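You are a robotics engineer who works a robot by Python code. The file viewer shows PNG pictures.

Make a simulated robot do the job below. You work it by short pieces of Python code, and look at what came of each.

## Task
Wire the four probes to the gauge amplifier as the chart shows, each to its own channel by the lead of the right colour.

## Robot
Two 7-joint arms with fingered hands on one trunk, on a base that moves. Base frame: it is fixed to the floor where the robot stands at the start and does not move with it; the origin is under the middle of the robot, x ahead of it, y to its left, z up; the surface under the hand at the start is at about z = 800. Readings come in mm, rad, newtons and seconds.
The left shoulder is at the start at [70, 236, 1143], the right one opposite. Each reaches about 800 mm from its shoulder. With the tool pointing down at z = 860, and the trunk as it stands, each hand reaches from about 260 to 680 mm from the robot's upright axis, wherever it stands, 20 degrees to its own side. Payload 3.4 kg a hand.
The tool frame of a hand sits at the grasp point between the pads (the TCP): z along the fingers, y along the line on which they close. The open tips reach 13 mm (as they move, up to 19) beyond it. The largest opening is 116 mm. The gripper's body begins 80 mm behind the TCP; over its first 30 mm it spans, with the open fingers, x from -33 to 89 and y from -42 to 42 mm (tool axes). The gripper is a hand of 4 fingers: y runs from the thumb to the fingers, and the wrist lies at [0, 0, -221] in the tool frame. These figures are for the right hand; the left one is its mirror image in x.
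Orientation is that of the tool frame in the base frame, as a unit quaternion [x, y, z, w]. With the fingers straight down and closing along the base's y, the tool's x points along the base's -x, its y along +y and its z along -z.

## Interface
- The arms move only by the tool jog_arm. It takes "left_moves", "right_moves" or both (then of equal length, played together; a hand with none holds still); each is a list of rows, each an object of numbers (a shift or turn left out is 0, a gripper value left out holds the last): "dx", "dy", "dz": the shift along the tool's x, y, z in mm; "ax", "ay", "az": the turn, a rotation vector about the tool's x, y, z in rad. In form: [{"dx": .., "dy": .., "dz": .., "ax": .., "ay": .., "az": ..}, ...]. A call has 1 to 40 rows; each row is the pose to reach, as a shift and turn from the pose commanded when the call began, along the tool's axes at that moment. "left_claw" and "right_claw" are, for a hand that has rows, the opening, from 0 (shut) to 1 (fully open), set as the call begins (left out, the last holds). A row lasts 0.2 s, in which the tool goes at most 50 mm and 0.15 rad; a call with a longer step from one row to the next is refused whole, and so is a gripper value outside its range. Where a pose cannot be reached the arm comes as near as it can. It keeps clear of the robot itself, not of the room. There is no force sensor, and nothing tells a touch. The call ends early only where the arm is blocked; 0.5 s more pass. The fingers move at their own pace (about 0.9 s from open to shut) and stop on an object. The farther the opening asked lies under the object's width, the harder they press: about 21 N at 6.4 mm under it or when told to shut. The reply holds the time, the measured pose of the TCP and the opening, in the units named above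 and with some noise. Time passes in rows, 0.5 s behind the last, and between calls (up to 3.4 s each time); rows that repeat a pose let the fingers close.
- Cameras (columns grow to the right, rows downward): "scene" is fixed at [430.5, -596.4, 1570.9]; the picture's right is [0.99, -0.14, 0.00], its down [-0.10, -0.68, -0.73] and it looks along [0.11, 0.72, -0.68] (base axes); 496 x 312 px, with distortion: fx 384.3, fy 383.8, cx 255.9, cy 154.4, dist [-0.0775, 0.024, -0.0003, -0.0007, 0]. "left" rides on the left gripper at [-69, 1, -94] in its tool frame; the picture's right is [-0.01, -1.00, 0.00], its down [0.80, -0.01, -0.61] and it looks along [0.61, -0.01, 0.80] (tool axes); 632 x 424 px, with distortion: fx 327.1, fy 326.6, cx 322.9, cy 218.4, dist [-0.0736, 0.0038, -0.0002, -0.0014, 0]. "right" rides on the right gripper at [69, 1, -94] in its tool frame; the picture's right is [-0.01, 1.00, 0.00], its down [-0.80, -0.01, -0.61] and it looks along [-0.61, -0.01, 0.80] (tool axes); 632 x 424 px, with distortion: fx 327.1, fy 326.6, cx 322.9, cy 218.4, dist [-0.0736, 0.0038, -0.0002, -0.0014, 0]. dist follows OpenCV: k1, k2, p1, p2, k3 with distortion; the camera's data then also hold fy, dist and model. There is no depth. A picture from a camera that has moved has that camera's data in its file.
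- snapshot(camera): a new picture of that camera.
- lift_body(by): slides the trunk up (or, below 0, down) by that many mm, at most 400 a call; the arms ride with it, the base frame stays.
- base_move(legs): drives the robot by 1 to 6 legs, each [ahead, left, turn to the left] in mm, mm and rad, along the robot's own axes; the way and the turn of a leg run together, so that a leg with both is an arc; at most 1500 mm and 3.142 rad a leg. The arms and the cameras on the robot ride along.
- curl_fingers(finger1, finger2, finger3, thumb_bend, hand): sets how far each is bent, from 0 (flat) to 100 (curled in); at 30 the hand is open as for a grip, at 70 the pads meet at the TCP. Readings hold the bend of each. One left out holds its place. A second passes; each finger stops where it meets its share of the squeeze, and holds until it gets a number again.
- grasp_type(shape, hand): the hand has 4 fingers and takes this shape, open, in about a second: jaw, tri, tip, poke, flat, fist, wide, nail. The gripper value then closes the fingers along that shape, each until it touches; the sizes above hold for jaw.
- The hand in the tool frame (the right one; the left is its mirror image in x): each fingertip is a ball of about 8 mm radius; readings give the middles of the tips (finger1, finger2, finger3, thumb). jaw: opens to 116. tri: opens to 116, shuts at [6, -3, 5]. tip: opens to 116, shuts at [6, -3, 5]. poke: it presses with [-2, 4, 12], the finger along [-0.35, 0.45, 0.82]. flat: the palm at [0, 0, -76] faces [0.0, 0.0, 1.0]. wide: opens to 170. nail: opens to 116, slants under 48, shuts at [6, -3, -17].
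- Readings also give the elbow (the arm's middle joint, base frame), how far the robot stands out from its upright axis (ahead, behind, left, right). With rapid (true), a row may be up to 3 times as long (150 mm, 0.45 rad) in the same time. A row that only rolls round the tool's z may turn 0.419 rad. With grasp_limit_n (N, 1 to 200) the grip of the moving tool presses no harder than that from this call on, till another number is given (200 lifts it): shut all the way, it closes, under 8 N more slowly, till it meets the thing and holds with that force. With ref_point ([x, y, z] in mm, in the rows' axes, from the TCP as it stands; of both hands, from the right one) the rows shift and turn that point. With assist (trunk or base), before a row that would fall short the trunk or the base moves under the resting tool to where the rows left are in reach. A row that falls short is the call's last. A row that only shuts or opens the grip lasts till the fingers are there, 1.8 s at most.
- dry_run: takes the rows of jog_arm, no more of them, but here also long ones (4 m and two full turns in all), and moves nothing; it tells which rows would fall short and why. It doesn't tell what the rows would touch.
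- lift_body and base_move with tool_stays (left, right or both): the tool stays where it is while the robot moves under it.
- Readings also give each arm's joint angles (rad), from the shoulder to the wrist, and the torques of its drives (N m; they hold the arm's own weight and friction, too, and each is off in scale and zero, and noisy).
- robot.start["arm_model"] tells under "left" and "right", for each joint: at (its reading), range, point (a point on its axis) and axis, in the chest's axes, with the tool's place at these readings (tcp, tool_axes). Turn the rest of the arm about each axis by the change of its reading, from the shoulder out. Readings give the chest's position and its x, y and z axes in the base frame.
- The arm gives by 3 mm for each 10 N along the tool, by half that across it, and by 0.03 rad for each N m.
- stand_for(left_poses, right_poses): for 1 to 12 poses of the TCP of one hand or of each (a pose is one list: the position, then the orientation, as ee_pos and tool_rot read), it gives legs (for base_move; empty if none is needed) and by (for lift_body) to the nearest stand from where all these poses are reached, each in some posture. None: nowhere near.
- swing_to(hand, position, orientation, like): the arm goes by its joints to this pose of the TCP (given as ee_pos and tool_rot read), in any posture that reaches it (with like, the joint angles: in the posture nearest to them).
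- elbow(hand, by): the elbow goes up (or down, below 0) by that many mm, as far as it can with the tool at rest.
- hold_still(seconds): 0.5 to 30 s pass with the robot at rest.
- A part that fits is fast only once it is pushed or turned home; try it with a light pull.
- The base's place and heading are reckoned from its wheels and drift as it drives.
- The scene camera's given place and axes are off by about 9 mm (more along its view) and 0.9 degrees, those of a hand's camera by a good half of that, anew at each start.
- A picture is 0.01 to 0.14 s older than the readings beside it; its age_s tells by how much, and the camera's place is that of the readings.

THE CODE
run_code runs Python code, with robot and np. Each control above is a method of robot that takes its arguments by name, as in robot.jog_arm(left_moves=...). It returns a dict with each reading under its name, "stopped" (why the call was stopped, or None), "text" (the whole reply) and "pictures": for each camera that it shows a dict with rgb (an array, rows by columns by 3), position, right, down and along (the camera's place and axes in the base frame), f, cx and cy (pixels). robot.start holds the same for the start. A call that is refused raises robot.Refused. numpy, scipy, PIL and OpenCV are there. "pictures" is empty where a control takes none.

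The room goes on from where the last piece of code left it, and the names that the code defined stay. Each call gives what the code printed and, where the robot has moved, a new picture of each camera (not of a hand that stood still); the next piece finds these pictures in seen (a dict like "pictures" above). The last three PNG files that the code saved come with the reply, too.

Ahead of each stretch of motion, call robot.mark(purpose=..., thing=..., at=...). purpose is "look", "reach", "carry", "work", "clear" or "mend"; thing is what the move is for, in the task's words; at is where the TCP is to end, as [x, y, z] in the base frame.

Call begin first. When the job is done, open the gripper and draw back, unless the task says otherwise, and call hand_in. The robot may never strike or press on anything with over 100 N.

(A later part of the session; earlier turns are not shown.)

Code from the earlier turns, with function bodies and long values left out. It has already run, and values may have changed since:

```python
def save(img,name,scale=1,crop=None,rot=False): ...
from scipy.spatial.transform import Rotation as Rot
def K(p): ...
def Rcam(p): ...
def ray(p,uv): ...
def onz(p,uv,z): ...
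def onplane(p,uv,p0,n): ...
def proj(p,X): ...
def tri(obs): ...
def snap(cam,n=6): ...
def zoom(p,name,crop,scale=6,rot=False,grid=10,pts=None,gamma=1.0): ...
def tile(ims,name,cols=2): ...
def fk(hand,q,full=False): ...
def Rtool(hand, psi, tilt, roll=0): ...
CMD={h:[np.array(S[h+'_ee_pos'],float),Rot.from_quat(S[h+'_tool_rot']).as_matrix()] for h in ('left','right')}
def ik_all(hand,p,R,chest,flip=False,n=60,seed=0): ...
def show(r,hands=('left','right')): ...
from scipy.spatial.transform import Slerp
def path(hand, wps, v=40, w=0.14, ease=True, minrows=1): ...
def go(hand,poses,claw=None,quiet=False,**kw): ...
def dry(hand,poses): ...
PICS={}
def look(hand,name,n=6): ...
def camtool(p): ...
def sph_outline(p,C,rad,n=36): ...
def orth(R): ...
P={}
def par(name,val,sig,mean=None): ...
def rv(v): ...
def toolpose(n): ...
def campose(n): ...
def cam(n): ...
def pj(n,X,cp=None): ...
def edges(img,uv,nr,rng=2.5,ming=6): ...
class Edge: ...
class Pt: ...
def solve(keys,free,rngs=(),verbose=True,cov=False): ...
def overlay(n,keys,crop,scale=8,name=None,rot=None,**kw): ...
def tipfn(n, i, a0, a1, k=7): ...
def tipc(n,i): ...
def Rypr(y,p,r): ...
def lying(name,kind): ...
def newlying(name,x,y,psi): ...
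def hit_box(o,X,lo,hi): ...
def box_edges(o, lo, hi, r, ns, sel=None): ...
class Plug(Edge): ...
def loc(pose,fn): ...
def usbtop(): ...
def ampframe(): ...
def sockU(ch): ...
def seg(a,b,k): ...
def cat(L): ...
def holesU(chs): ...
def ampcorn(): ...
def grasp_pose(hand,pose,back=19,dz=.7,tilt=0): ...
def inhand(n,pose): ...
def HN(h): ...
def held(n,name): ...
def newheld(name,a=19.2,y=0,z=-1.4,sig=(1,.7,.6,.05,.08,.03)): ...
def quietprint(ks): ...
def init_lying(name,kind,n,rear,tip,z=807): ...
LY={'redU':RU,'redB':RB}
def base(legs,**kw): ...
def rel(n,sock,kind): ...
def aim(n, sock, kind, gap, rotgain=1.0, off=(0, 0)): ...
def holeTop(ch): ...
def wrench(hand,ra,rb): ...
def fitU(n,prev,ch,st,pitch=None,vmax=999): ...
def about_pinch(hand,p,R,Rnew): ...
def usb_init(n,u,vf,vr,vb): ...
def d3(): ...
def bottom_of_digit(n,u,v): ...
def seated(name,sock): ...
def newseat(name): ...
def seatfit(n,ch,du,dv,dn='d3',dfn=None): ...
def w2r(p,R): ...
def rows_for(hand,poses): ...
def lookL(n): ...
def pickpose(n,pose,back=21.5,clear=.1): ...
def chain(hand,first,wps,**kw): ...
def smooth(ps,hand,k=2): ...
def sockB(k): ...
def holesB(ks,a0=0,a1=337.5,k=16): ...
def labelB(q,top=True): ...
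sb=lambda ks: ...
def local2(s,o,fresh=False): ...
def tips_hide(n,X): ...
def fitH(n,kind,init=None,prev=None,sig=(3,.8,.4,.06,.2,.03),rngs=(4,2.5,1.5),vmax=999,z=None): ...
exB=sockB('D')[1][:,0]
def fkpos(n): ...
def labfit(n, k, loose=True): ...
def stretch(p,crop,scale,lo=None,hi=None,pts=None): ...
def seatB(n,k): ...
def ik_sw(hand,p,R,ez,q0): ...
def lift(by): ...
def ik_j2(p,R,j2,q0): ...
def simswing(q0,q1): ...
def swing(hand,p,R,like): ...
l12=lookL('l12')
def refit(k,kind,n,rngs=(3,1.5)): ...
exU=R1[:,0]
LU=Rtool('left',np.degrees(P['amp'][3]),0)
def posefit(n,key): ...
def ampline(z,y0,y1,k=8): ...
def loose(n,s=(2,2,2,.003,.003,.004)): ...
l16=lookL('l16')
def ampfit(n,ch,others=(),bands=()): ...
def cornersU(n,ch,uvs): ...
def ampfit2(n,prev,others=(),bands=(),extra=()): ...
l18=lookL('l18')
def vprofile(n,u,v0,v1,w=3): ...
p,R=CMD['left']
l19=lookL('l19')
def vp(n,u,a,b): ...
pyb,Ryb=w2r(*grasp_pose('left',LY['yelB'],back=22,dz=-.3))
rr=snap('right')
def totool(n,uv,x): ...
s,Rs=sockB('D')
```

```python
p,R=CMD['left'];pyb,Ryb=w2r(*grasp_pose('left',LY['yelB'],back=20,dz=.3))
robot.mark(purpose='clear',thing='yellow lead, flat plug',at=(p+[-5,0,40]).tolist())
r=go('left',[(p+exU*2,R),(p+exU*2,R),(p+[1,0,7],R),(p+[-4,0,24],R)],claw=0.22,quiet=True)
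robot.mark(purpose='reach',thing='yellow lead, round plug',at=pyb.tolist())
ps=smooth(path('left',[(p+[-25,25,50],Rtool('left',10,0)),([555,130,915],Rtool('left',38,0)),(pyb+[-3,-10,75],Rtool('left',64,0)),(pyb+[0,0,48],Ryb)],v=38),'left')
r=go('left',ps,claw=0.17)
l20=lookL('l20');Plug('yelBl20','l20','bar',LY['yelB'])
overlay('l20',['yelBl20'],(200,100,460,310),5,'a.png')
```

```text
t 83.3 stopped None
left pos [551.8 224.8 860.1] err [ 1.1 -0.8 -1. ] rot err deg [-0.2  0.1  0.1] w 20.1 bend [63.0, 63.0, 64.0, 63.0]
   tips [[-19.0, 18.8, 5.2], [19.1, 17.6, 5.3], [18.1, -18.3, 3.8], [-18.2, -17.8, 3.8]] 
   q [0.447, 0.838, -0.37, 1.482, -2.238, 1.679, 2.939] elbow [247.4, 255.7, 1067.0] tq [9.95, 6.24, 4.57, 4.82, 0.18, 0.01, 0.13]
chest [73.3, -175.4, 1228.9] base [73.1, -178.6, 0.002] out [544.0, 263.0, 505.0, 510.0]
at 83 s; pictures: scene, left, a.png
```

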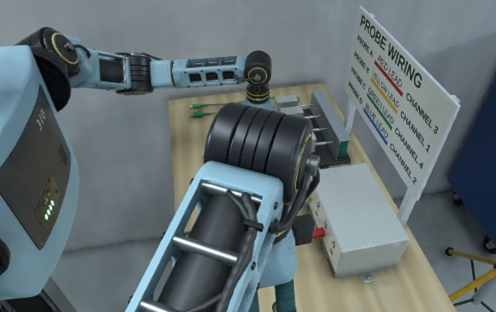

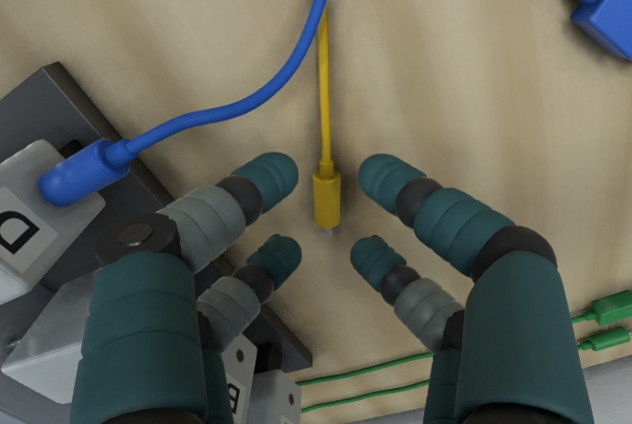

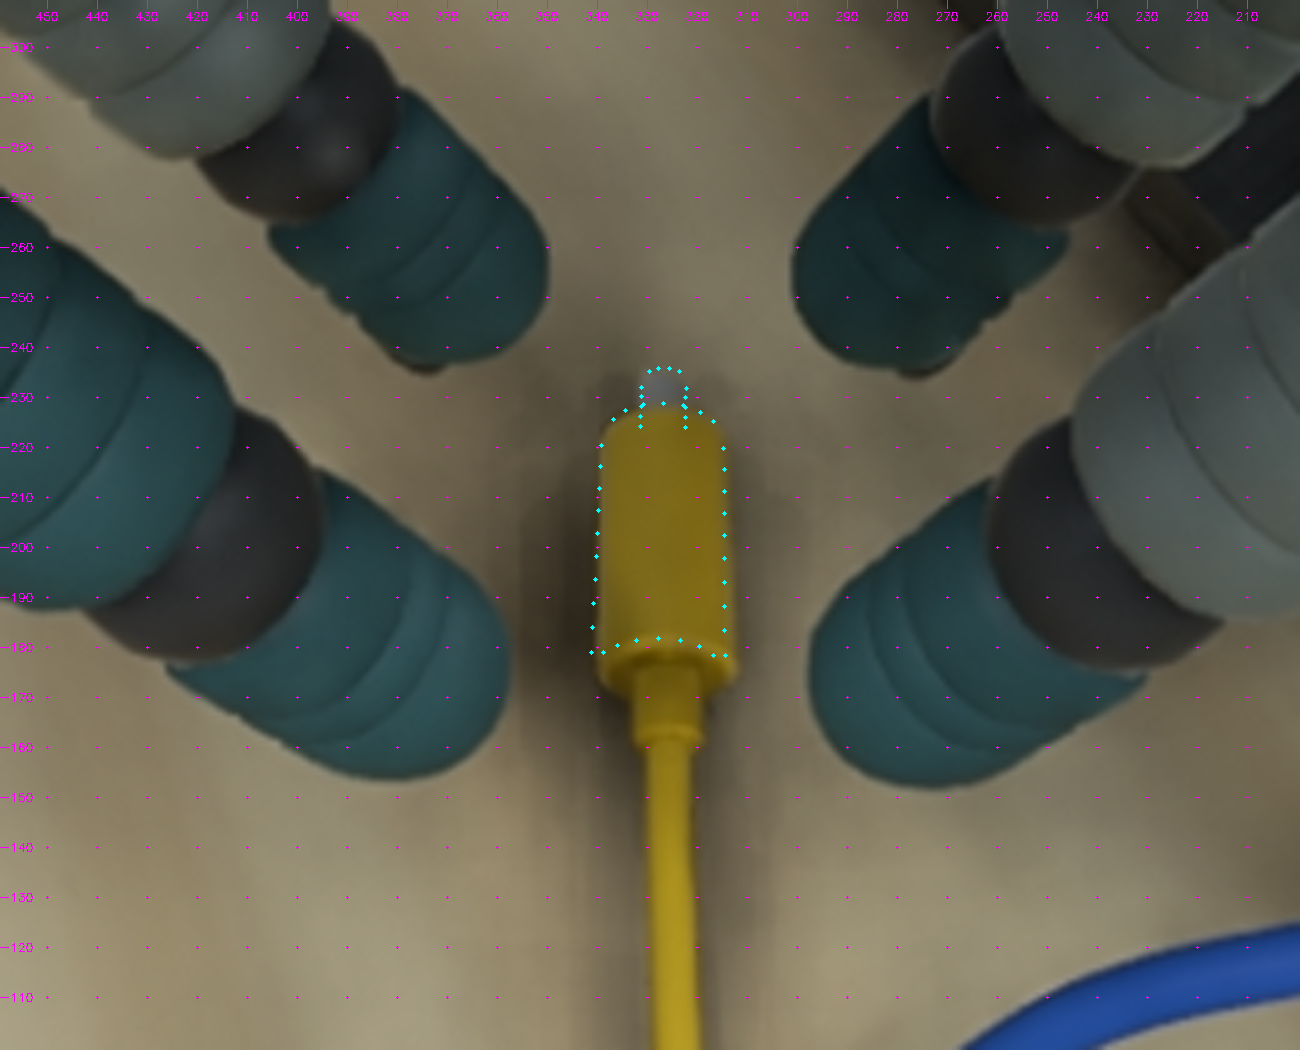

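```python
def pick(k,kind,nprev,na,nb,thing,back=21.5,clear=.3,claw=0.02,keep_yaw=False):
    pg,Rg=pickpose(nprev,LY[k],back=back,clear=clear)
    h=CMD['left'][0][2]-pg[2];print(pg,h)
    robot.mark(purpose='reach',thing=thing,at=pg.tolist())
    zs=[z for z in (60,45,32,19,8,2,0) if z<h-6]
    p0,R0=CMD['left'];sl=Slerp([0,1],Rot.from_matrix([R0,Rg]));ps=[]
    for z in zs:
        f=min(1,(h-z)/max(h-19,1));ps.append((np.r_[p0[:2]+(pg[:2]-p0[:2])*f,pg[2]+z],sl(f).as_matrix()))
    r=go('left',ps)
    lookL(na);o=Plug(k+na,na,kind,LY[k]);o.more=True;posefit(na,k+na);a=inhand(na,LY[k]);print(a)
    if abs(a[0][1]+.6)<2.2 and -7.8<a[0][2]<-4.5 and not r['stopped']:
        r=go('left',[(pg,Rg)]*2,claw=claw)
        lookL(nb);fitH(nb,kind,[a[0][0]-19,-.6,a[0][2]+5,0,0,0])
        overlay(nb,['h_'+nb],(250,130,400,320),6,'a.png',gamma=.7)
    else: overlay(na,[k+na],(250,130,400,320),6,'a.png',gamma=.7);print('NOT CLOSED')
    return pg,Rg
refit('yelB','bar','l20')
pg,Rg=pick('yelB','bar','l20','l21','l22','yellow lead, round plug',back=20)
```

```text
{'yelBl20': (55, 0.52)}
  yelB_l20 [563.023, 261.86, 1.225, 0.011, 0.016, 0.0] +- [0.541, 0.594, 0.005, 0.099, 0.006, 0.004]
  pose_l20 [-0.0, 0.001, -0.27, 0.001, -0.0, -0.0] +- [0.5, 0.5, 0.398, 0.002, 0.002, 0.002]
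(array([ 38.7,   1.2, -53. ]), array([ 1.8,  0.7, -0.1]))
[550.5 225.1 814. ] 47.126361018894386
t 84.8 stopped None
left pos [549.2 224.9 814.1] err [-1.3 -0.2  0.1] rot err deg [ 0.2 -0.2  0.2] w 20.1 bend [63.0, 63.0, 64.0, 63.0]
   tips [[-19.0, 18.8, 5.2], [19.1, 17.6, 5.3], [18.1, -18.3, 3.8], [-18.2, -17.8, 3.8]] 
   q [0.408, 0.794, -0.401, 1.401, -2.285, 1.567, 2.946] elbow [243.8, 249.9, 1056.4] tq [9.06, 6.67, 4.23, 4.72, 0.2, 0.04, 0.12]
chest [73.2, -175.5, 1228.9] base [73.1, -178.6, 0.002] out [542.0, 263.0, 496.0, 510.0]
{'yelBl21': (55, 0.57)}
  pose_l21 [1.26, -0.178, -0.969, 0.004, -0.001, 0.002] +- [0.12, 0.312, 0.353, 0.002, 0.002, 0.002]
(array([39. , -1.2, -6.7]), array([-0.1,  1.3,  0.1]))
t 86.4 stopped None
left pos [549.  224.9 814. ] err [-1.5 -0.2  0. ] rot err deg [ 0.2 -0.   0.2] w 8.2 bend [71.0, 68.0, 67.0, 68.0]
   tips [[-18.5, 5.9, 2.6], [18.8, 11.2, 4.4], [19.5, -12.3, 3.9], [-18.3, -7.9, 2.5]] 
   q [0.408, 0.794, -0.403, 1.401, -2.286, 1.569, 2.948] elbow [243.8, 249.9, 1056.4] tq [9.69, 6.14, 4.17, 4.69, 0.12, -0.03, 0.09]
chest [73.2, -175.4, 1228.9] base [73.1, -178.6, 0.002] out [537.0, 263.0, 496.0, 510.0]
{'h_l22': (43, 0.68)}
  h_l22 [20.078, 0.429, -0.873, -0.01, 0.036, 0.001] +- [0.357, 0.06, 0.334, 0.004, 0.005, 0.03]
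at 86 s; pictures: scene, left, a.png
```

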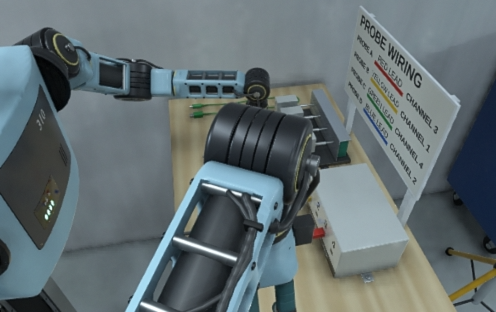

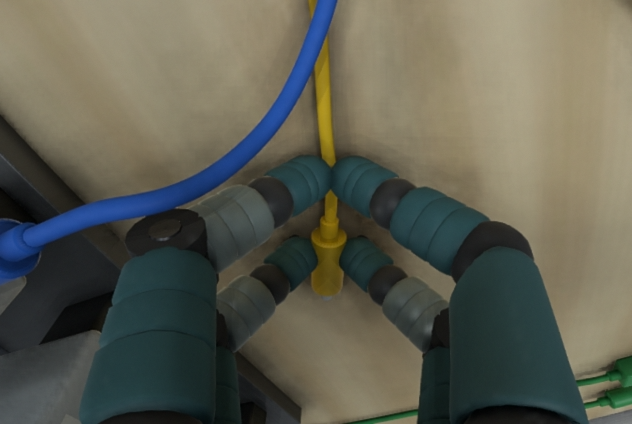

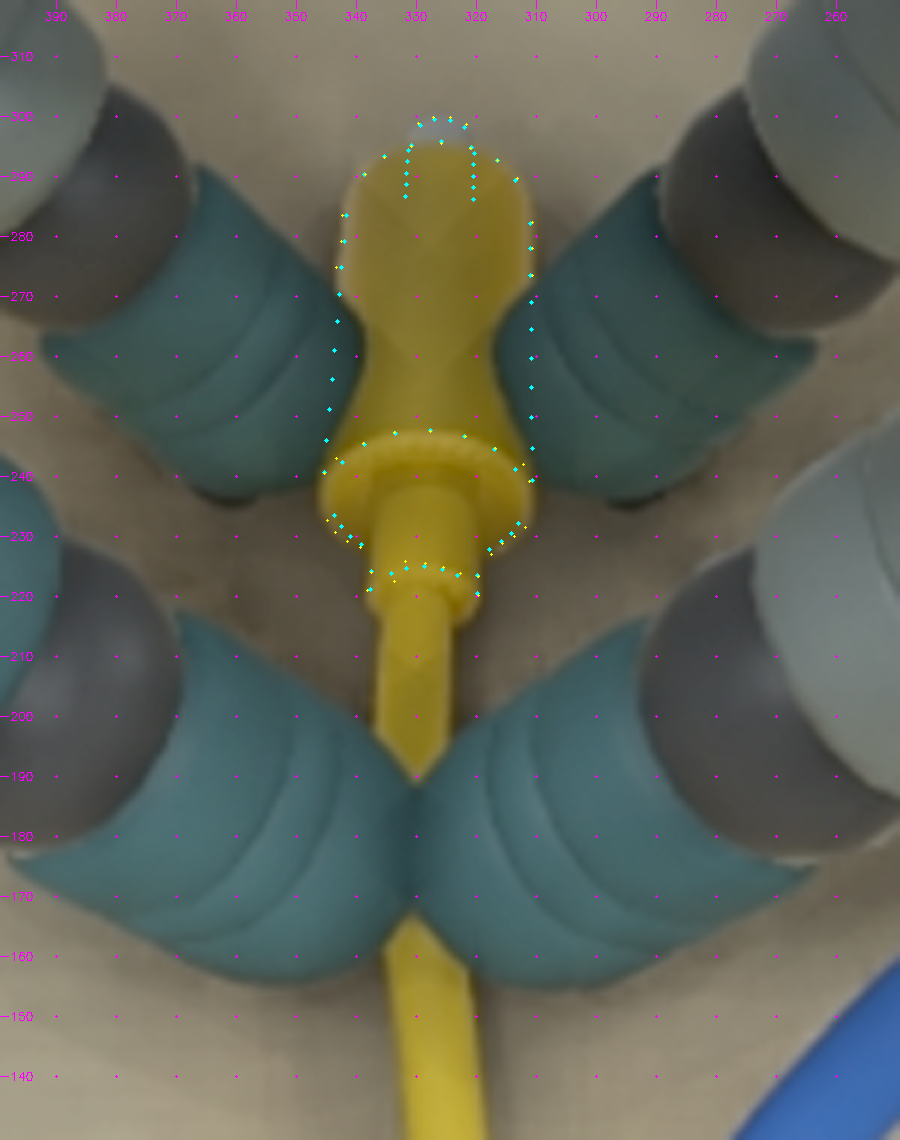

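```python
def preB(k,n,gap,dz=1.0):
    # commanded pose before a probe, from the plug's place in the hand in picture n
    v=P['h_'+n];s,Rs=sockB(k);Rw=Rtool('left',np.degrees(P['prb'][3]-v[3]),np.degrees(v[4])*.7);Rh=Rw@HN('left');Rp=Rypr(*v[3:])
    tip=Rh@(np.array([19,v[1],-5.])+Rp@np.array([v[0]+8.8,0,v[2]]));return w2r(s-Rs[:,0]*gap+[0,0,dz]-tip,Rw)
p,R=preB('B','l22',13,2);print(p)
robot.mark(purpose='carry',thing='yellow lead, round plug to probe B',at=(p+exB*22).tolist())
ps=smooth(chain('left',[(pg+[-1,1,5],Rg),(pg+[-3,5,16],Rg)],[([540,255,852],Rtool('left',48,0)),(p+[-14,-3,3],Rtool('left',12,0)),(p,R)],v=22,w=.14),'left');print(len(ps))
r=go('left',ps)
l23=lookL('l23');fitH('l23','bar',prev='l22')
Edge('hb_l23','l23',holesB('B',-20,200,12));Edge('lab_l23','l23',labelB('B'))
overlay('l23',['h_l23','hb_l23','lab_l23'],(270,210,380,390),7,'a.png',gamma=.7)
```

```text
[569.4 292.3 863.5]
13
t 89.6 stopped None
left pos [569.6 291.8 862.4] err [ 0.2 -0.5 -1.1] rot err deg [-0.   0.  -0.1] w 7.7 bend [71.0, 68.0, 67.0, 68.0]
   tips [[-18.5, 5.9, 2.6], [18.8, 11.2, 4.4], [19.5, -12.3, 3.9], [-18.3, -7.9, 2.5]] 
   q [0.595, 0.946, -0.513, 1.258, -2.108, 1.545, 1.67] elbow [259.1, 275.8, 1100.2] tq [10.05, 7.97, 4.88, 4.09, -0.05, -0.11, 0.1]
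chest [73.4, -175.2, 1228.9] base [73.1, -178.6, 0.002] out [531.0, 263.0, 532.0, 510.0]
{'h_l23': (36, 0.57)}
  h_l23 [19.344, 0.441, -0.83, -0.015, 0.043, 0.0] +- [0.342, 0.058, 0.327, 0.004, 0.007, 0.03]
at 90 s; pictures: scene, left, a.png
```

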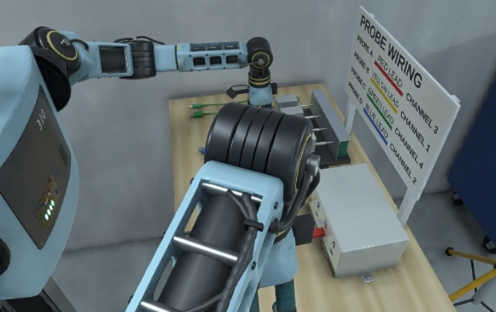

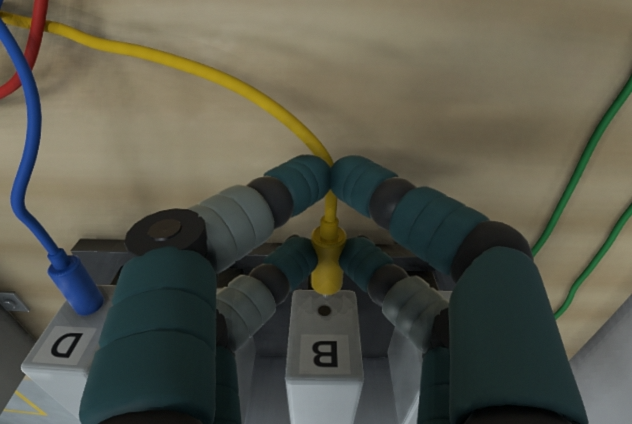

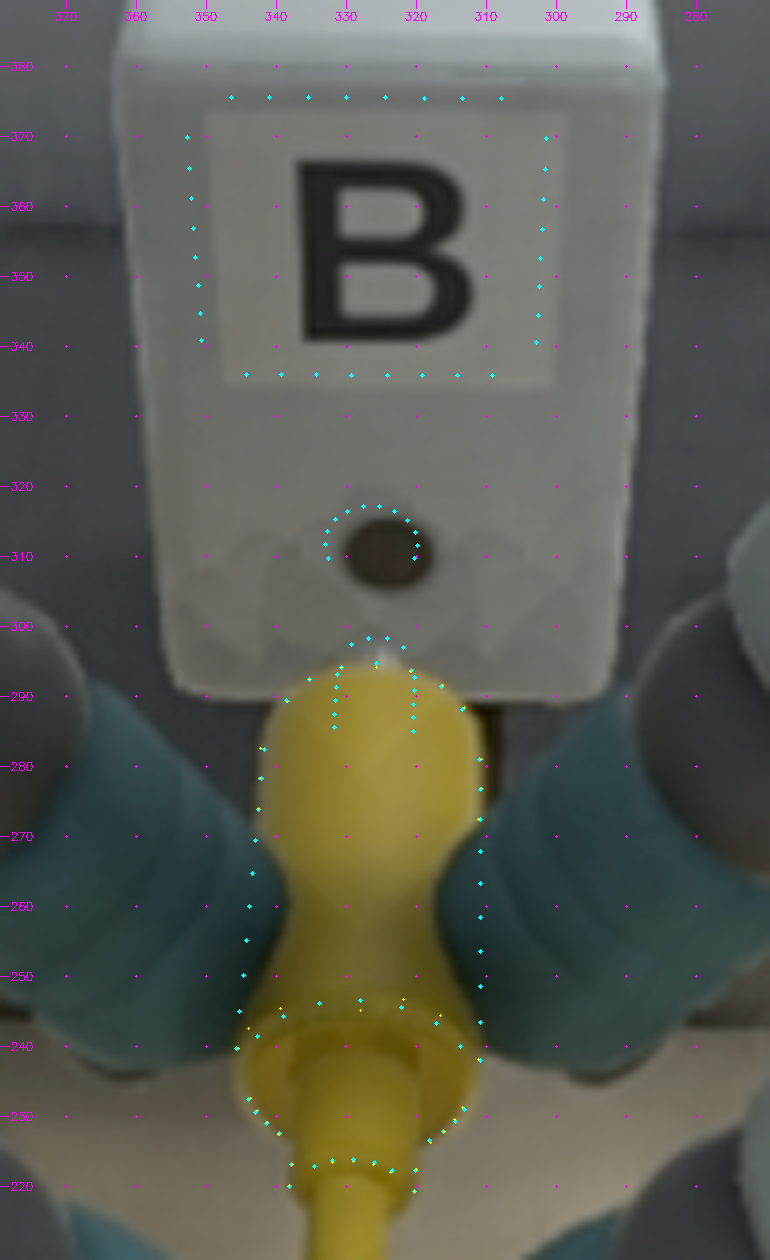

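```python
def probefit(n,k,uv,others=()):
    loose(n,(2,2,1.2,.002,.002,.003));Pt('bq'+n,n,sb(k),[uv],.2);solve(['bq'+n],['pose_'+n],verbose=False)
    Edge('hb_'+n,n,holesB(k,-20,200,12));Edge('lab_'+n,n,labelB(k));ks=['hb_'+n,'lab_'+n]
    for q in others: Edge('lab%s_'%q+n,n,labelB(q));ks.append('lab%s_'%q+n)
    solve(ks,['pose_'+n],(3,2,1.5),verbose=2);rel(n,sockB(k),'bar');return ks
ks=probefit('l23','B',(323.9,310.3),'D')
tile([overlay('l23',ks,(10,290,110,380),7,gamma=.7),overlay('l23',ks,(280,290,370,380),7,gamma=.7)],'a.png')
```

```text
{'hb_l23': (12, 0.08), 'lab_l23': (32, 0.11), 'labD_l23': (32, 0.11)}
  pose_l23 [0.099, 1.006, 0.757, -0.002, -0.001, 0.003] +- [0.221, 0.136, 0.17, 0.001, 0.002, 0.002]
tip in socket axes [-14.42, 0.43, 1.57] shoulder [-22.22, 0.45, 1.71] yaw,pitch,roll [-0.2  1.  -0.1]
at 90 s; pictures: a.png
```

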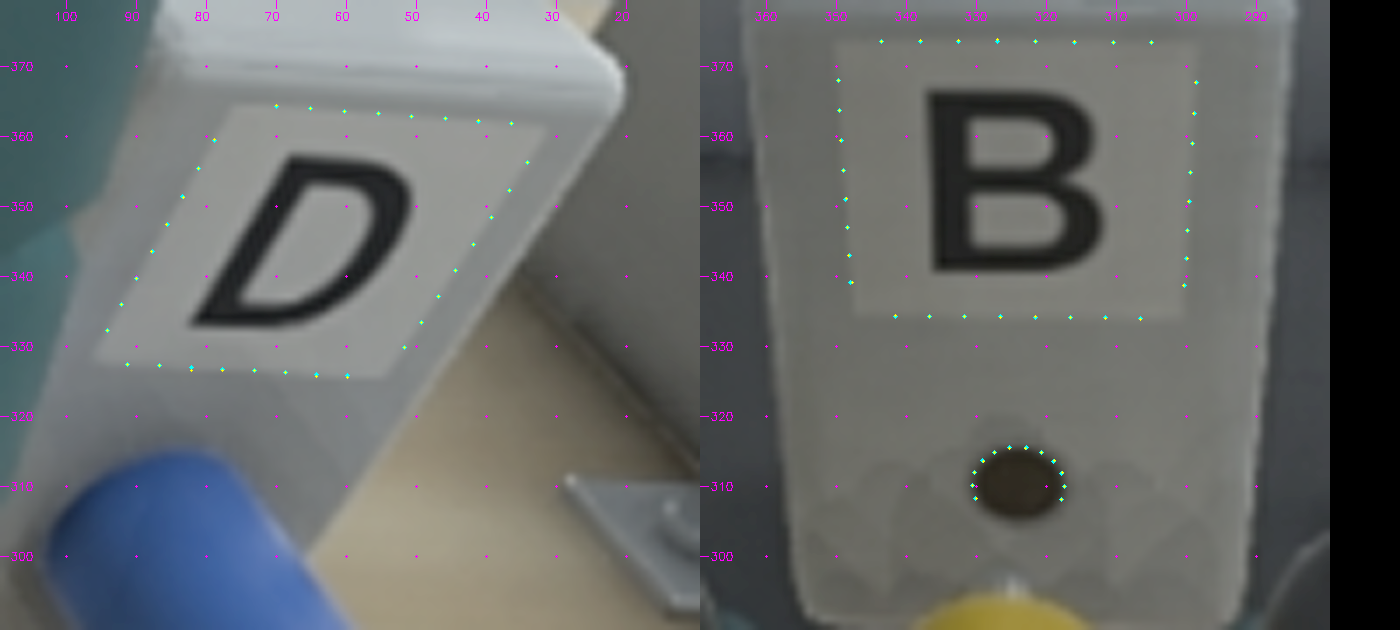

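```python
robot.mark(purpose='work',thing='yellow lead, round plug into probe B',at=aim('l23',sockB('B'),'bar',-8)[0].tolist())
r=go('left',[aim('l23',sockB('B'),'bar',g,rotgain=k,off=(0,.9)) for g,k in ((11,.3),(7,.5),(4,.5),(1.5,.5),(-.5,.5),(-2.5,.5),(-4,.5))])
l24=lookL('l24');print('force',wrench('left',l23['r'],l24['r']))
labfit('l24','B');fitH('l24','bar',prev='l23',rngs=(3,2,1.5),vmax=P['h_l23'][0]*1.5+267);rel('l24',sockB('B'),'bar');Edge('hb_l24','l24',holesB('B',-20,200,12))
tile([overlay('l24',['h_l24','hb_l24','lab_l24'],(280,210,370,370),6,gamma=.7),stretch(l24,(305,280,345,320),18,hi=110)],'a.png')
```

```text
t 91.4 stopped None
left pos [585.7 293.6 862.3] err [-2.1  0.6 -0.1] rot err deg [-0.3  0.3 -0. ] w 7.7 bend [71.0, 68.0, 67.0, 68.0]
   tips [[-18.5, 5.9, 2.6], [18.9, 9.9, 3.6], [19.5, -12.3, 3.9], [-18.3, -7.9, 2.5]] 
   q [0.674, 0.887, -0.543, 1.154, -2.143, 1.543, 1.632] elbow [277.1, 262.8, 1102.3] tq [13.6, 5.69, 5.01, 4.81, 0.0, -1.34, 0.0]
chest [73.3, -175.7, 1227.6] base [73.1, -178.6, 0.002] out [547.0, 263.0, 526.0, 509.0]
force [ 5.8 -0.5  0.3]
{'lab_l24': (21, 0.26)}
  pose_l24 [0.382, -0.415, 0.509, -0.0, -0.0, 0.0] +- [0.503, 0.155, 0.324, 0.002, 0.002, 0.002]
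{'h_l24': (33, 0.61)}
  h_l24 [18.004, 0.469, -0.229, -0.006, 0.057, 0.0] +- [0.368, 0.058, 0.333, 0.004, 0.007, 0.03]
tip in socket axes [0.63, -0.08, 1.65] shoulder [-7.17, -0.12, 1.87] yaw,pitch,roll [ 0.3  1.6 -0.2]
at 91 s; pictures: scene, left, a.png
```

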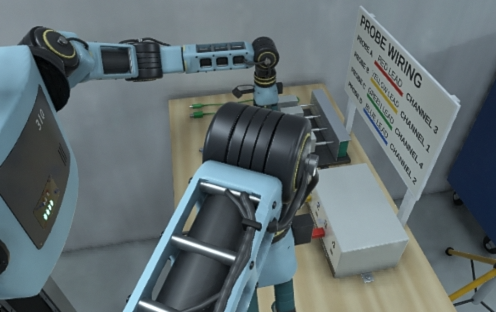

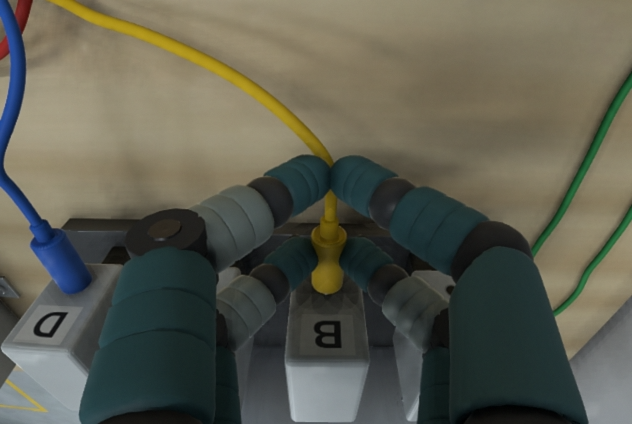

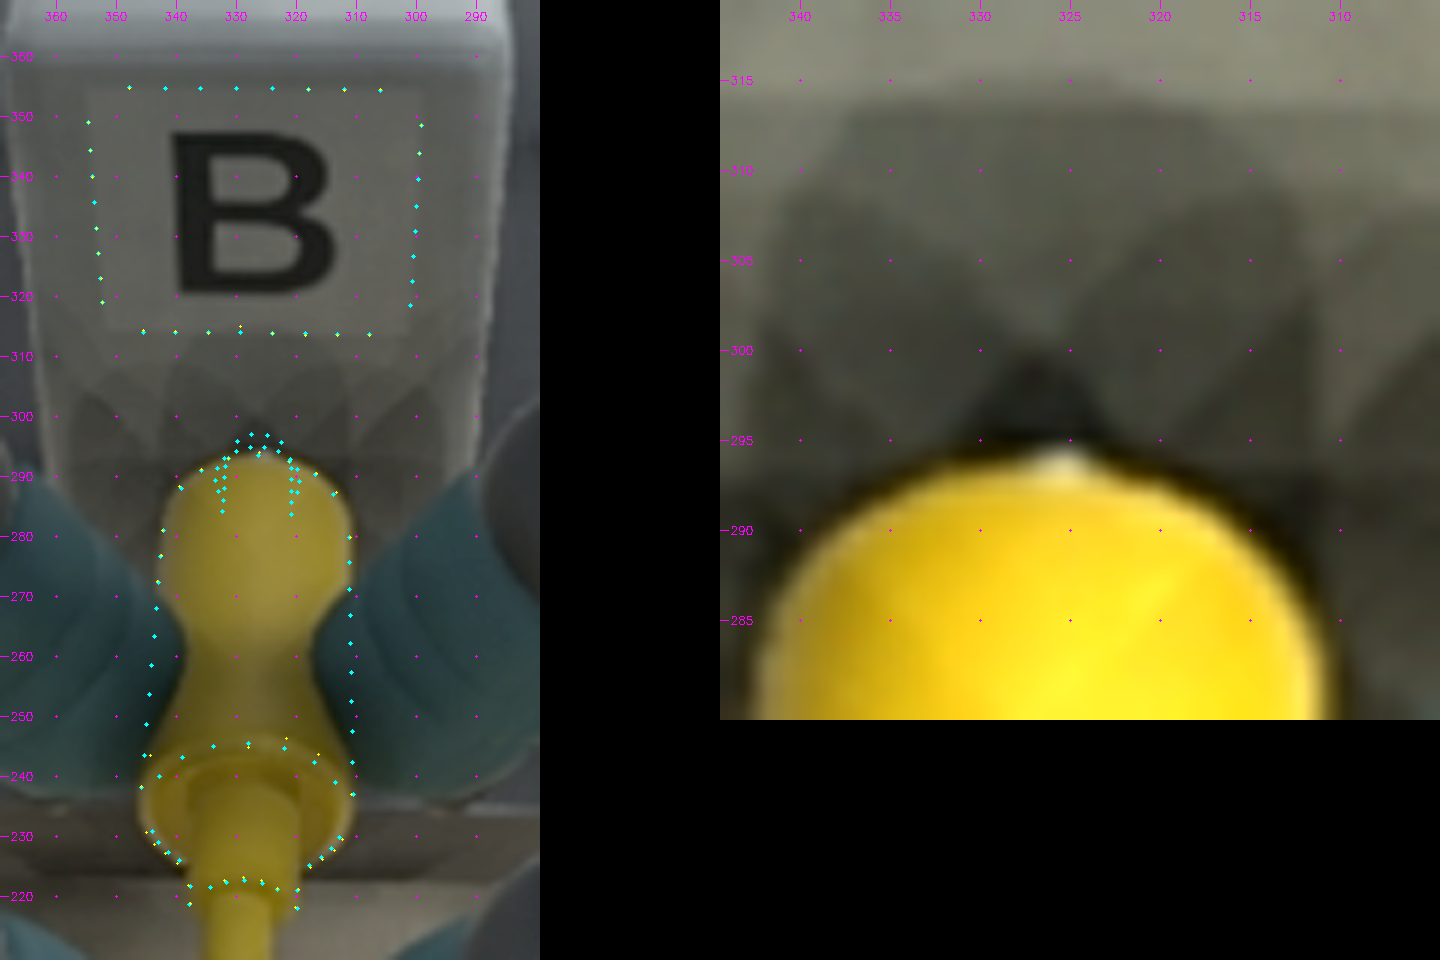

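```python
p,R=CMD['left']
r=go('left',[(p+exB*d,R) for d in (2,4.5,7,9.5,11.5)])
l25=lookL('l25');print('force',wrench('left',l23['r'],l25['r']))
print(vp('l9',324,285,320),vp('l25',327,280,320))
zoom(l25,'a.png',(280,205,370,355),7,rot=True,gamma=.6)
```

```text
t 92.7 stopped None
left pos [592.9 293.6 862.6] err [-6.3 -0.2  0.2] rot err deg [-0.3  0.5 -0. ] w 7.7 bend [71.0, 68.0, 67.0, 68.0]
   tips [[-18.5, 5.9, 2.6], [19.8, 11.4, 3.4], [19.5, -12.3, 3.9], [-18.3, -7.9, 2.5]] 
   q [0.724, 0.85, -0.562, 1.079, -2.164, 1.545, 1.604] elbow [284.9, 256.1, 1097.8] tq [18.29, 4.74, 6.73, 6.41, -0.25, -3.84, 0.02]
chest [70.4, -175.7, 1227.8] base [73.0, -178.7, 0.002] out [556.0, 263.0, 524.0, 510.0]
force [17.   1.2  1.1]
[(292.0, 12), (295.8, 14), (300.9, 5), (308.8, 8), (315.7, 41)] [(292.6, 24), (305.2, 7), (311.8, 33), (315.3, 38)]
at 93 s; pictures: scene, left, a.png
```

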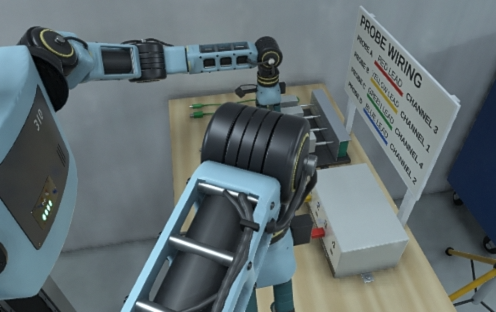

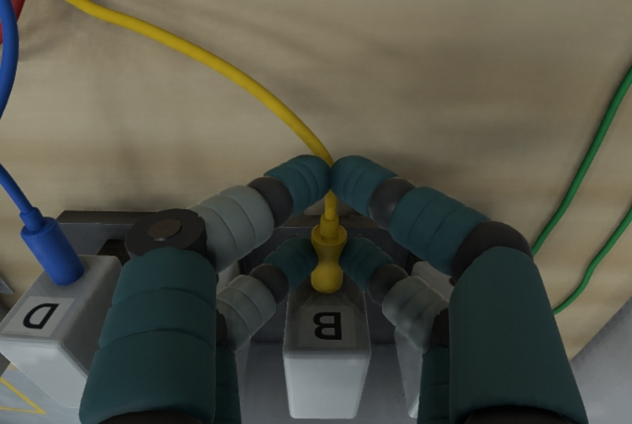

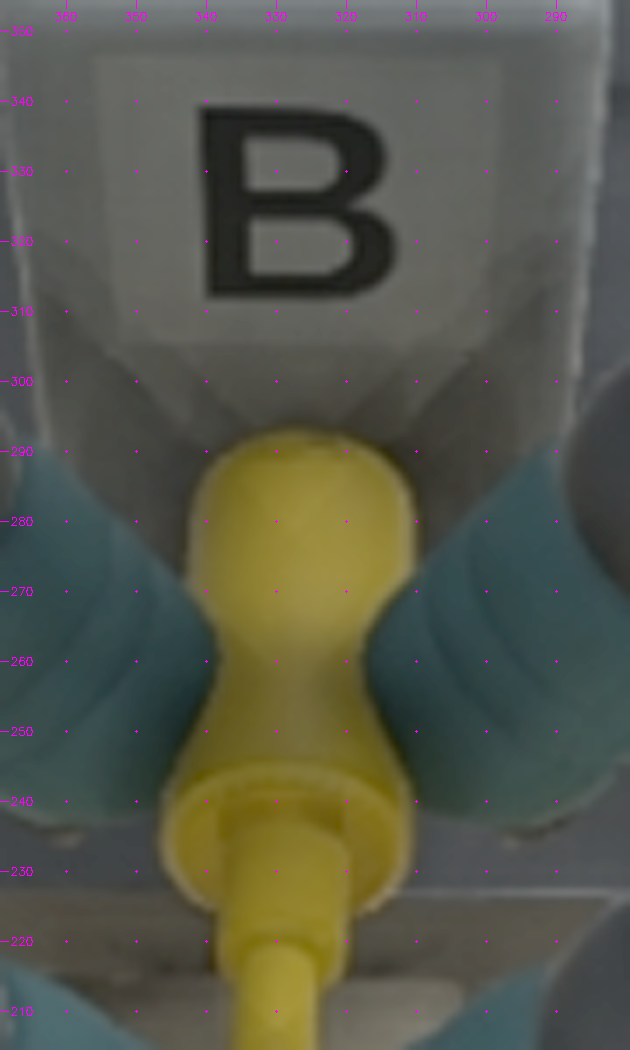

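```python
p,R=CMD['left']
robot.mark(purpose='work',thing='light pull on the yellow round plug',at=(p-exB*10.5).tolist())
r=go('left',[(p-exB*d,R) for d in (4,7.5,9.5,10.5)])
l26=lookL('l26');print('force',wrench('left',l23['r'],l26['r']));print(vp('l26',327,280,320))
LY['bluU']=init_lying('bluU3','usb','l12',(530,40),(588,98));o=Plug('bluUl12','l12','usb',LY['bluU']);o.more=True;solve(['bluUl12'],['bluU3'],(8,4,2,1.5))
Plug('bluUl20','l20','usb',LY['bluU'])
tile([overlay('l12',['bluUl12'],(480,0,632,130),5),overlay('l20',['bluUl20'],(480,0,632,130),5)],'a.png')
pg,Rg=w2r(*grasp_pose('left',LY['bluU'],back=22,dz=0));print(pg)
p,R=CMD['left']
wp=[(p+[-5,0,30],R),([540,275,915],Rtool('left',-40,0)),([490,235,920],Rtool('left',-130,0)),(pg+[8,-4,75],Rtool('left',np.degrees(P['bluU3'][2])+12,0)),(pg+[0,0,42],Rg)]
s2w=sockU(2)[0];pre2=w2r(s2w-exU*(19+23+11+20)+[0,0,8],LU)[0]
dry('left',wp+[(pg,Rg),([440,165,885],Rtool('left',160,0)),([470,115,915],Rtool('left',225,0)),([510,35,915],Rtool('left',300,0)),(pre2,LU),(pre2+exU*45,LU)])
```

```text
t 93.8 stopped None
left pos [590.6 293.6 861.4] err [ 1.8  0.5 -1. ] rot err deg [-0.1 -0.1 -0. ] w 7.7 bend [71.0, 69.0, 67.0, 68.0]
   tips [[-18.5, 5.9, 2.6], [18.6, 10.1, 3.9], [19.5, -12.3, 3.9], [-18.3, -7.9, 2.5]] 
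   q [0.682, 0.883, -0.546, 1.145, -2.145, 1.538, 1.63] elbow [277.0, 266.2, 1102.2] tq [9.67, 6.51, 3.88, 4.36, 0.67, 1.01, 0.06]
chest [76.0, -174.1, 1228.3] base [73.4, -178.6, 0.0] out [552.0, 263.0, 526.0, 509.0]
force [-5.  -3.5  1.8]
[(290.1, 15), (294.0, 26), (299.2, 5), (306.9, 7), (313.4, 31), (317.3, 40)]
{'bluUl12': (73, 0.44)}
  bluU3 [405.253, 219.19, 2.319, -0.018, -0.012, 0.003] +- [0.087, 0.069, 0.002, 0.096, 0.004, 0.003]
[434.9 188.3 812.9]
every row is in reach
left fingertips at the last pose, as now bent (base frame): [[607.0, -66.0, 861.0], [646.0, -68.0, 860.0], [644.0, -46.0, 860.0], [608.0, -52.0, 861.0]]
at 94 s; pictures: scene, right, a.png
```

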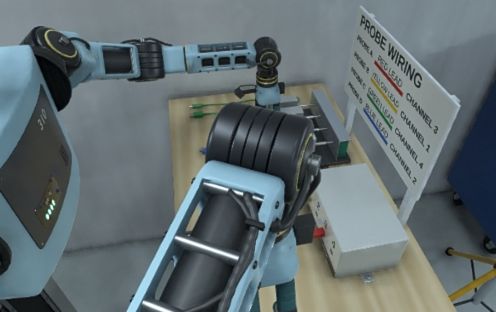

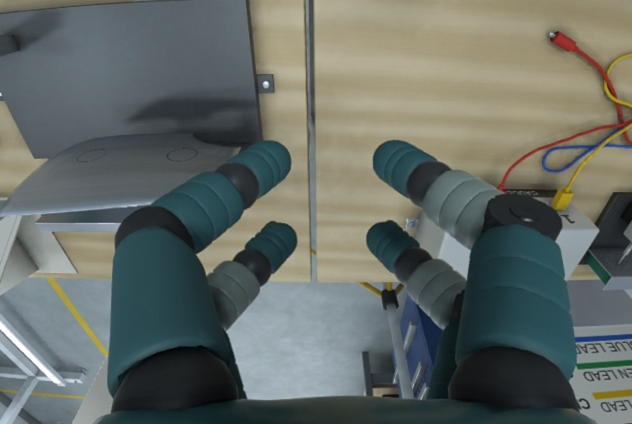

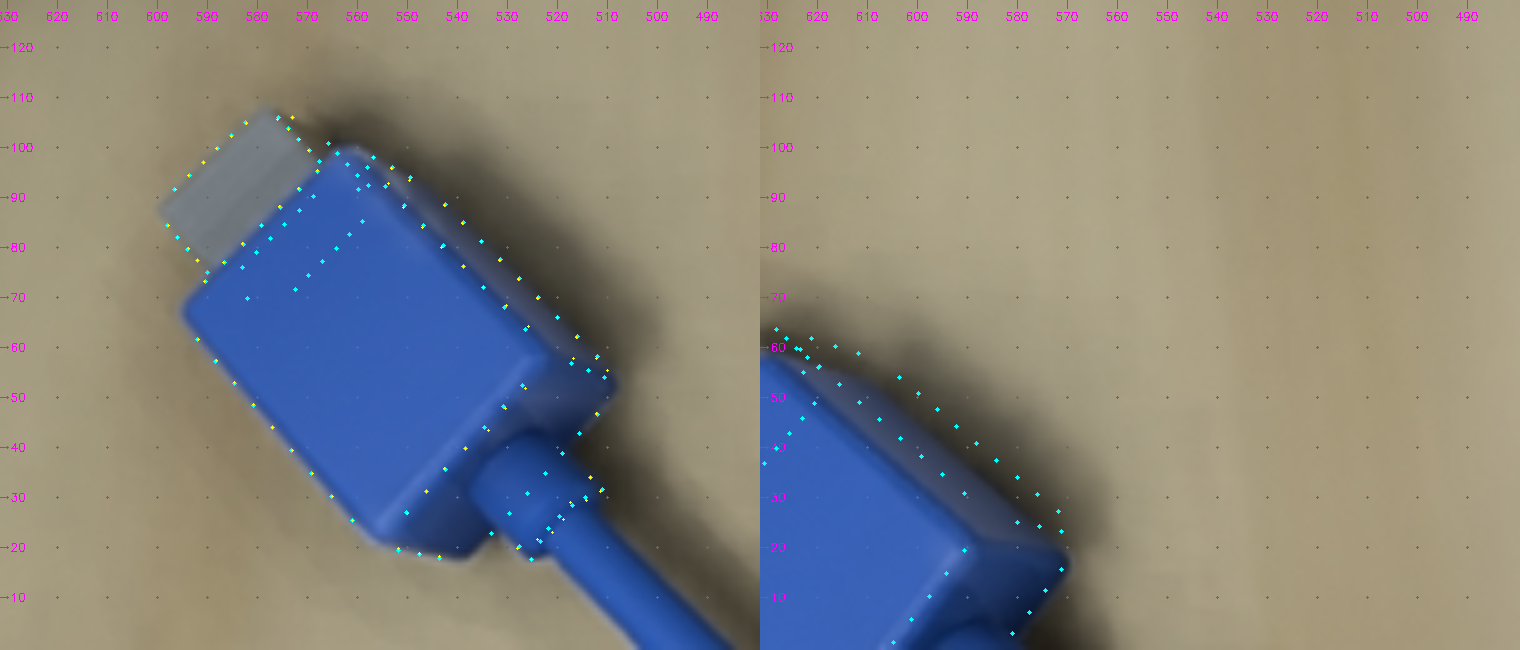

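```python
p,R=CMD['left']
robot.mark(purpose='clear',thing='yellow lead, round plug',at=(p+[-5,0,26]).tolist())
r=go('left',[(p+exB*2,R),(p+exB*2,R),(p+[1,0,7],R),(p+[-5,0,24],R)],claw=0.24,quiet=True)
robot.mark(purpose='reach',thing='blue lead, flat plug',at=pg.tolist())
psb=np.degrees(P['bluU3'][2])
ps=smooth(path('left',[([555,282,912],Rtool('left',-25,0)),([495,238,920],Rtool('left',-120,0)),(pg+[6,0,80],Rtool('left',psb+20,0)),(pg+[0,0,52],Rg)],v=38,w=.148),'left');print(len(ps))
r=go('left',ps)
l27=lookL('l27');Plug('bluUl27','l27','usb',LY['bluU'])
overlay('l27',['bluUl27'],(200,80,460,290),5,'a.png')
```

```text
30
t 101.6 stopped None
left pos [435.3 188.2 864.1] err [ 0.4 -0.1 -0.8] rot err deg [-0.   0.   0.2] w 29.4 bend [61.0, 60.0, 60.0, 60.0]
   tips [[-19.7, 22.7, 5.2], [19.1, 21.5, 4.9], [19.1, -22.3, 4.0], [-19.0, -22.8, 3.9]] 
   q [0.326, 1.424, -0.724, 2.053, -1.888, 1.297, -1.791] elbow [179.0, 328.9, 1180.3] tq [5.89, 7.17, 5.05, 2.43, 0.09, -0.16, 0.07]
chest [75.6, -175.4, 1227.9] base [73.1, -178.6, 0.002] out [445.0, 263.0, 572.0, 509.0]
at 102 s; pictures: scene, left, a.png
```

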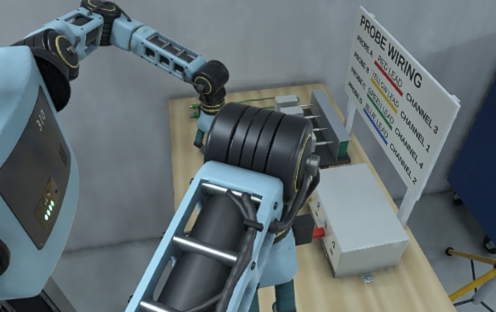

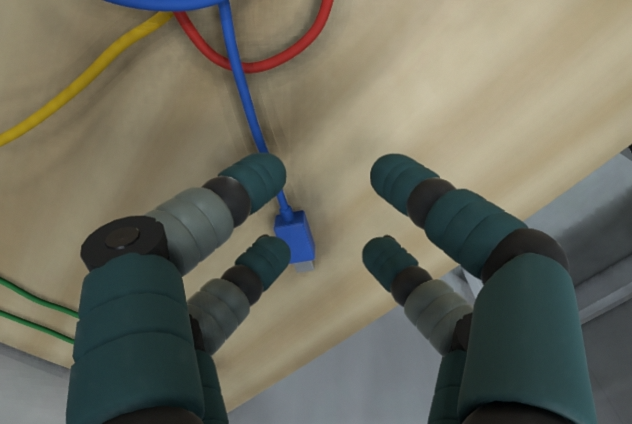

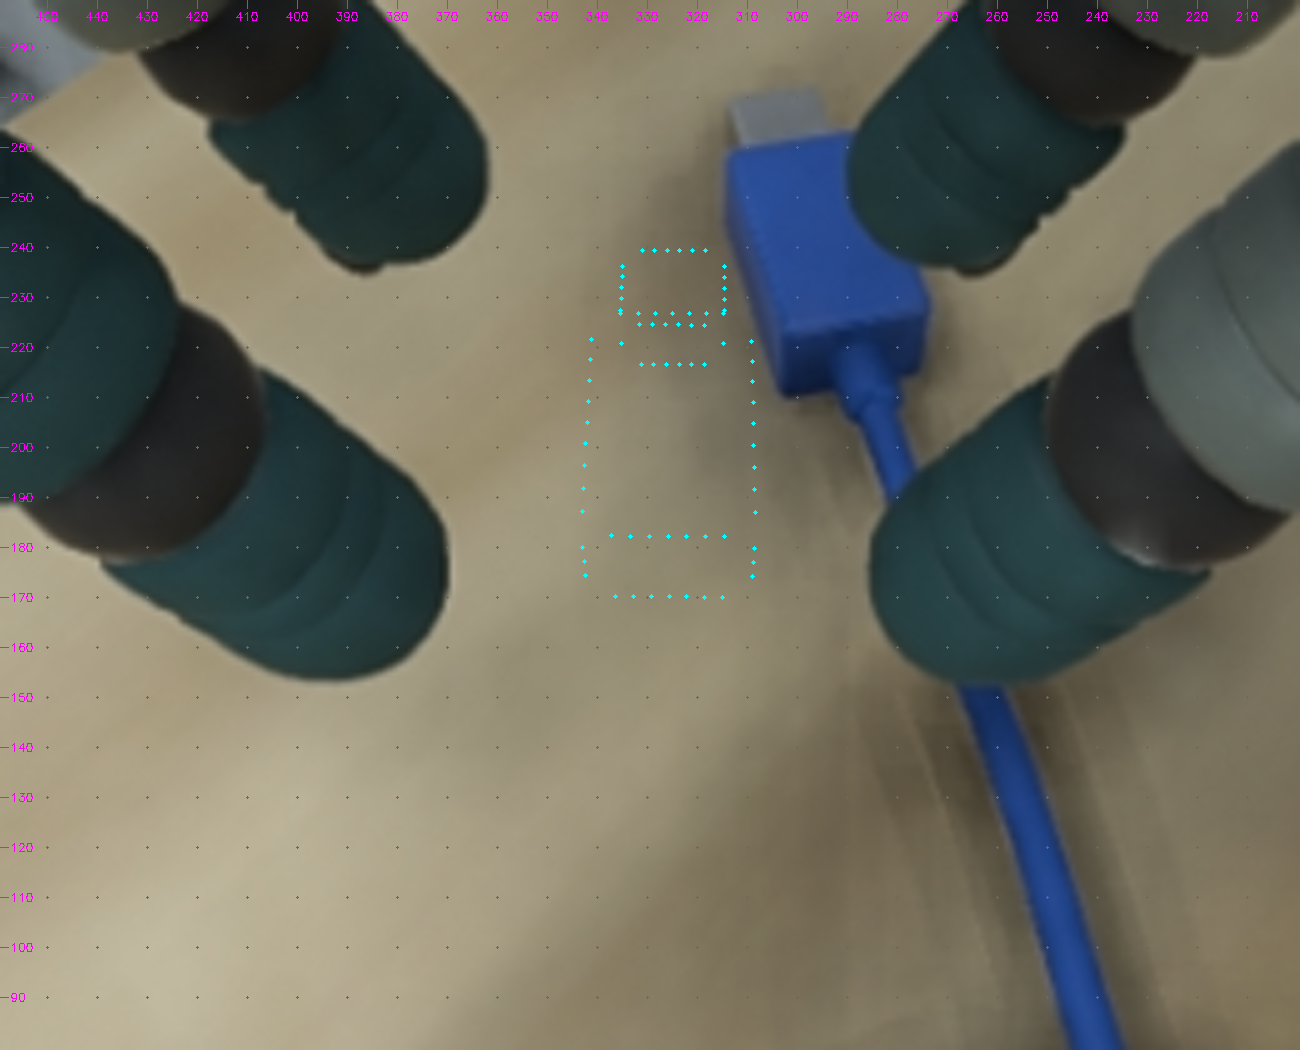

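```python
LY['bluU']=init_lying('bluU4','usb','l27',(289,219),(304.5,271),z=809)
Pt('ui','l27',loc(LY['bluU'],lambda:usbtop()[:3]),[(303,222.5),(274,228.5),(314,259.5)],.6);solve(['ui'],['bluU4'],verbose=False)
refit('bluU','usb','l27')
overlay('l27',['bluUl27'],(250,190,340,290),7,'b.png')
pg,Rg=pick('bluU','usb','l27','l28','l29','blue lead, flat plug',back=22.5,clear=.4)
```

```text
{'bluUl27': (63, 0.42)}
  bluU_l27 [397.56, 248.777, 2.543, 0.004, -0.012, -0.003] +- [0.601, 0.618, 0.005, 0.099, 0.006, 0.004]
  pose_l27 [-0.0, 0.0, -0.105, -0.002, -0.0, 0.0] +- [0.5, 0.5, 0.408, 0.002, 0.002, 0.002]
(array([ 68.2, -14.6, -57.2]), array([12.7, -0.8, -0.3]))
[433.3 224.6 813.8] 51.11579206701492
t 103.0 stopped None
left pos [433.1 224.  813. ] err [-0.2 -0.6 -0.8] rot err deg [-0.  0. -0.] w 29.4 bend [61.0, 60.0, 60.0, 60.0]
   tips [[-18.6, 22.0, 3.6], [19.1, 21.5, 4.9], [19.1, -22.3, 4.0], [-19.0, -22.8, 3.9]] 
   q [0.25, 1.401, -0.768, 1.895, -1.916, 1.152, -1.686] elbow [175.3, 325.4, 1168.7] tq [5.51, 8.32, 4.59, 2.85, 0.12, -0.19, 0.12]
chest [75.5, -175.3, 1227.9] base [73.1, -178.6, 0.002] out [448.0, 263.0, 569.0, 509.0]
{'bluUl28': (58, 0.39)}
  pose_l28 [-0.136, -1.066, 0.968, -0.002, -0.003, -0.001] +- [0.248, 0.171, 0.305, 0.002, 0.002, 0.002]
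(array([41.9, -1.5, -7.2]), array([ 0.2, -0.9, -0.2]))
t 104.2 stopped None
left pos [433.2 223.8 812.8] err [-0.1 -0.8 -1. ] rot err deg [-0.  0. -0.] w 10.9 bend [70.0, 66.0, 66.0, 67.0]
   tips [[-18.9, 9.1, 3.0], [18.0, 14.1, 2.9], [19.1, -14.3, 4.0], [-19.1, -9.1, 2.6]] 
   q [0.25, 1.4, -0.768, 1.895, -1.918, 1.152, -1.686] elbow [175.3, 325.4, 1168.7] tq [5.62, 7.83, 4.81, 2.41, 0.19, -0.16, 0.08]
chest [75.5, -175.4, 1227.8] base [73.1, -178.6, 0.002] out [447.0, 263.0, 569.0, 509.0]
{'h_l29': (49, 0.36)}
  h_l29 [23.496, -0.373, -2.168, -0.011, -0.017, 0.008] +- [0.303, 0.057, 0.314, 0.004, 0.004, 0.014]
at 104 s; pictures: scene, left, b.png, a.png
```

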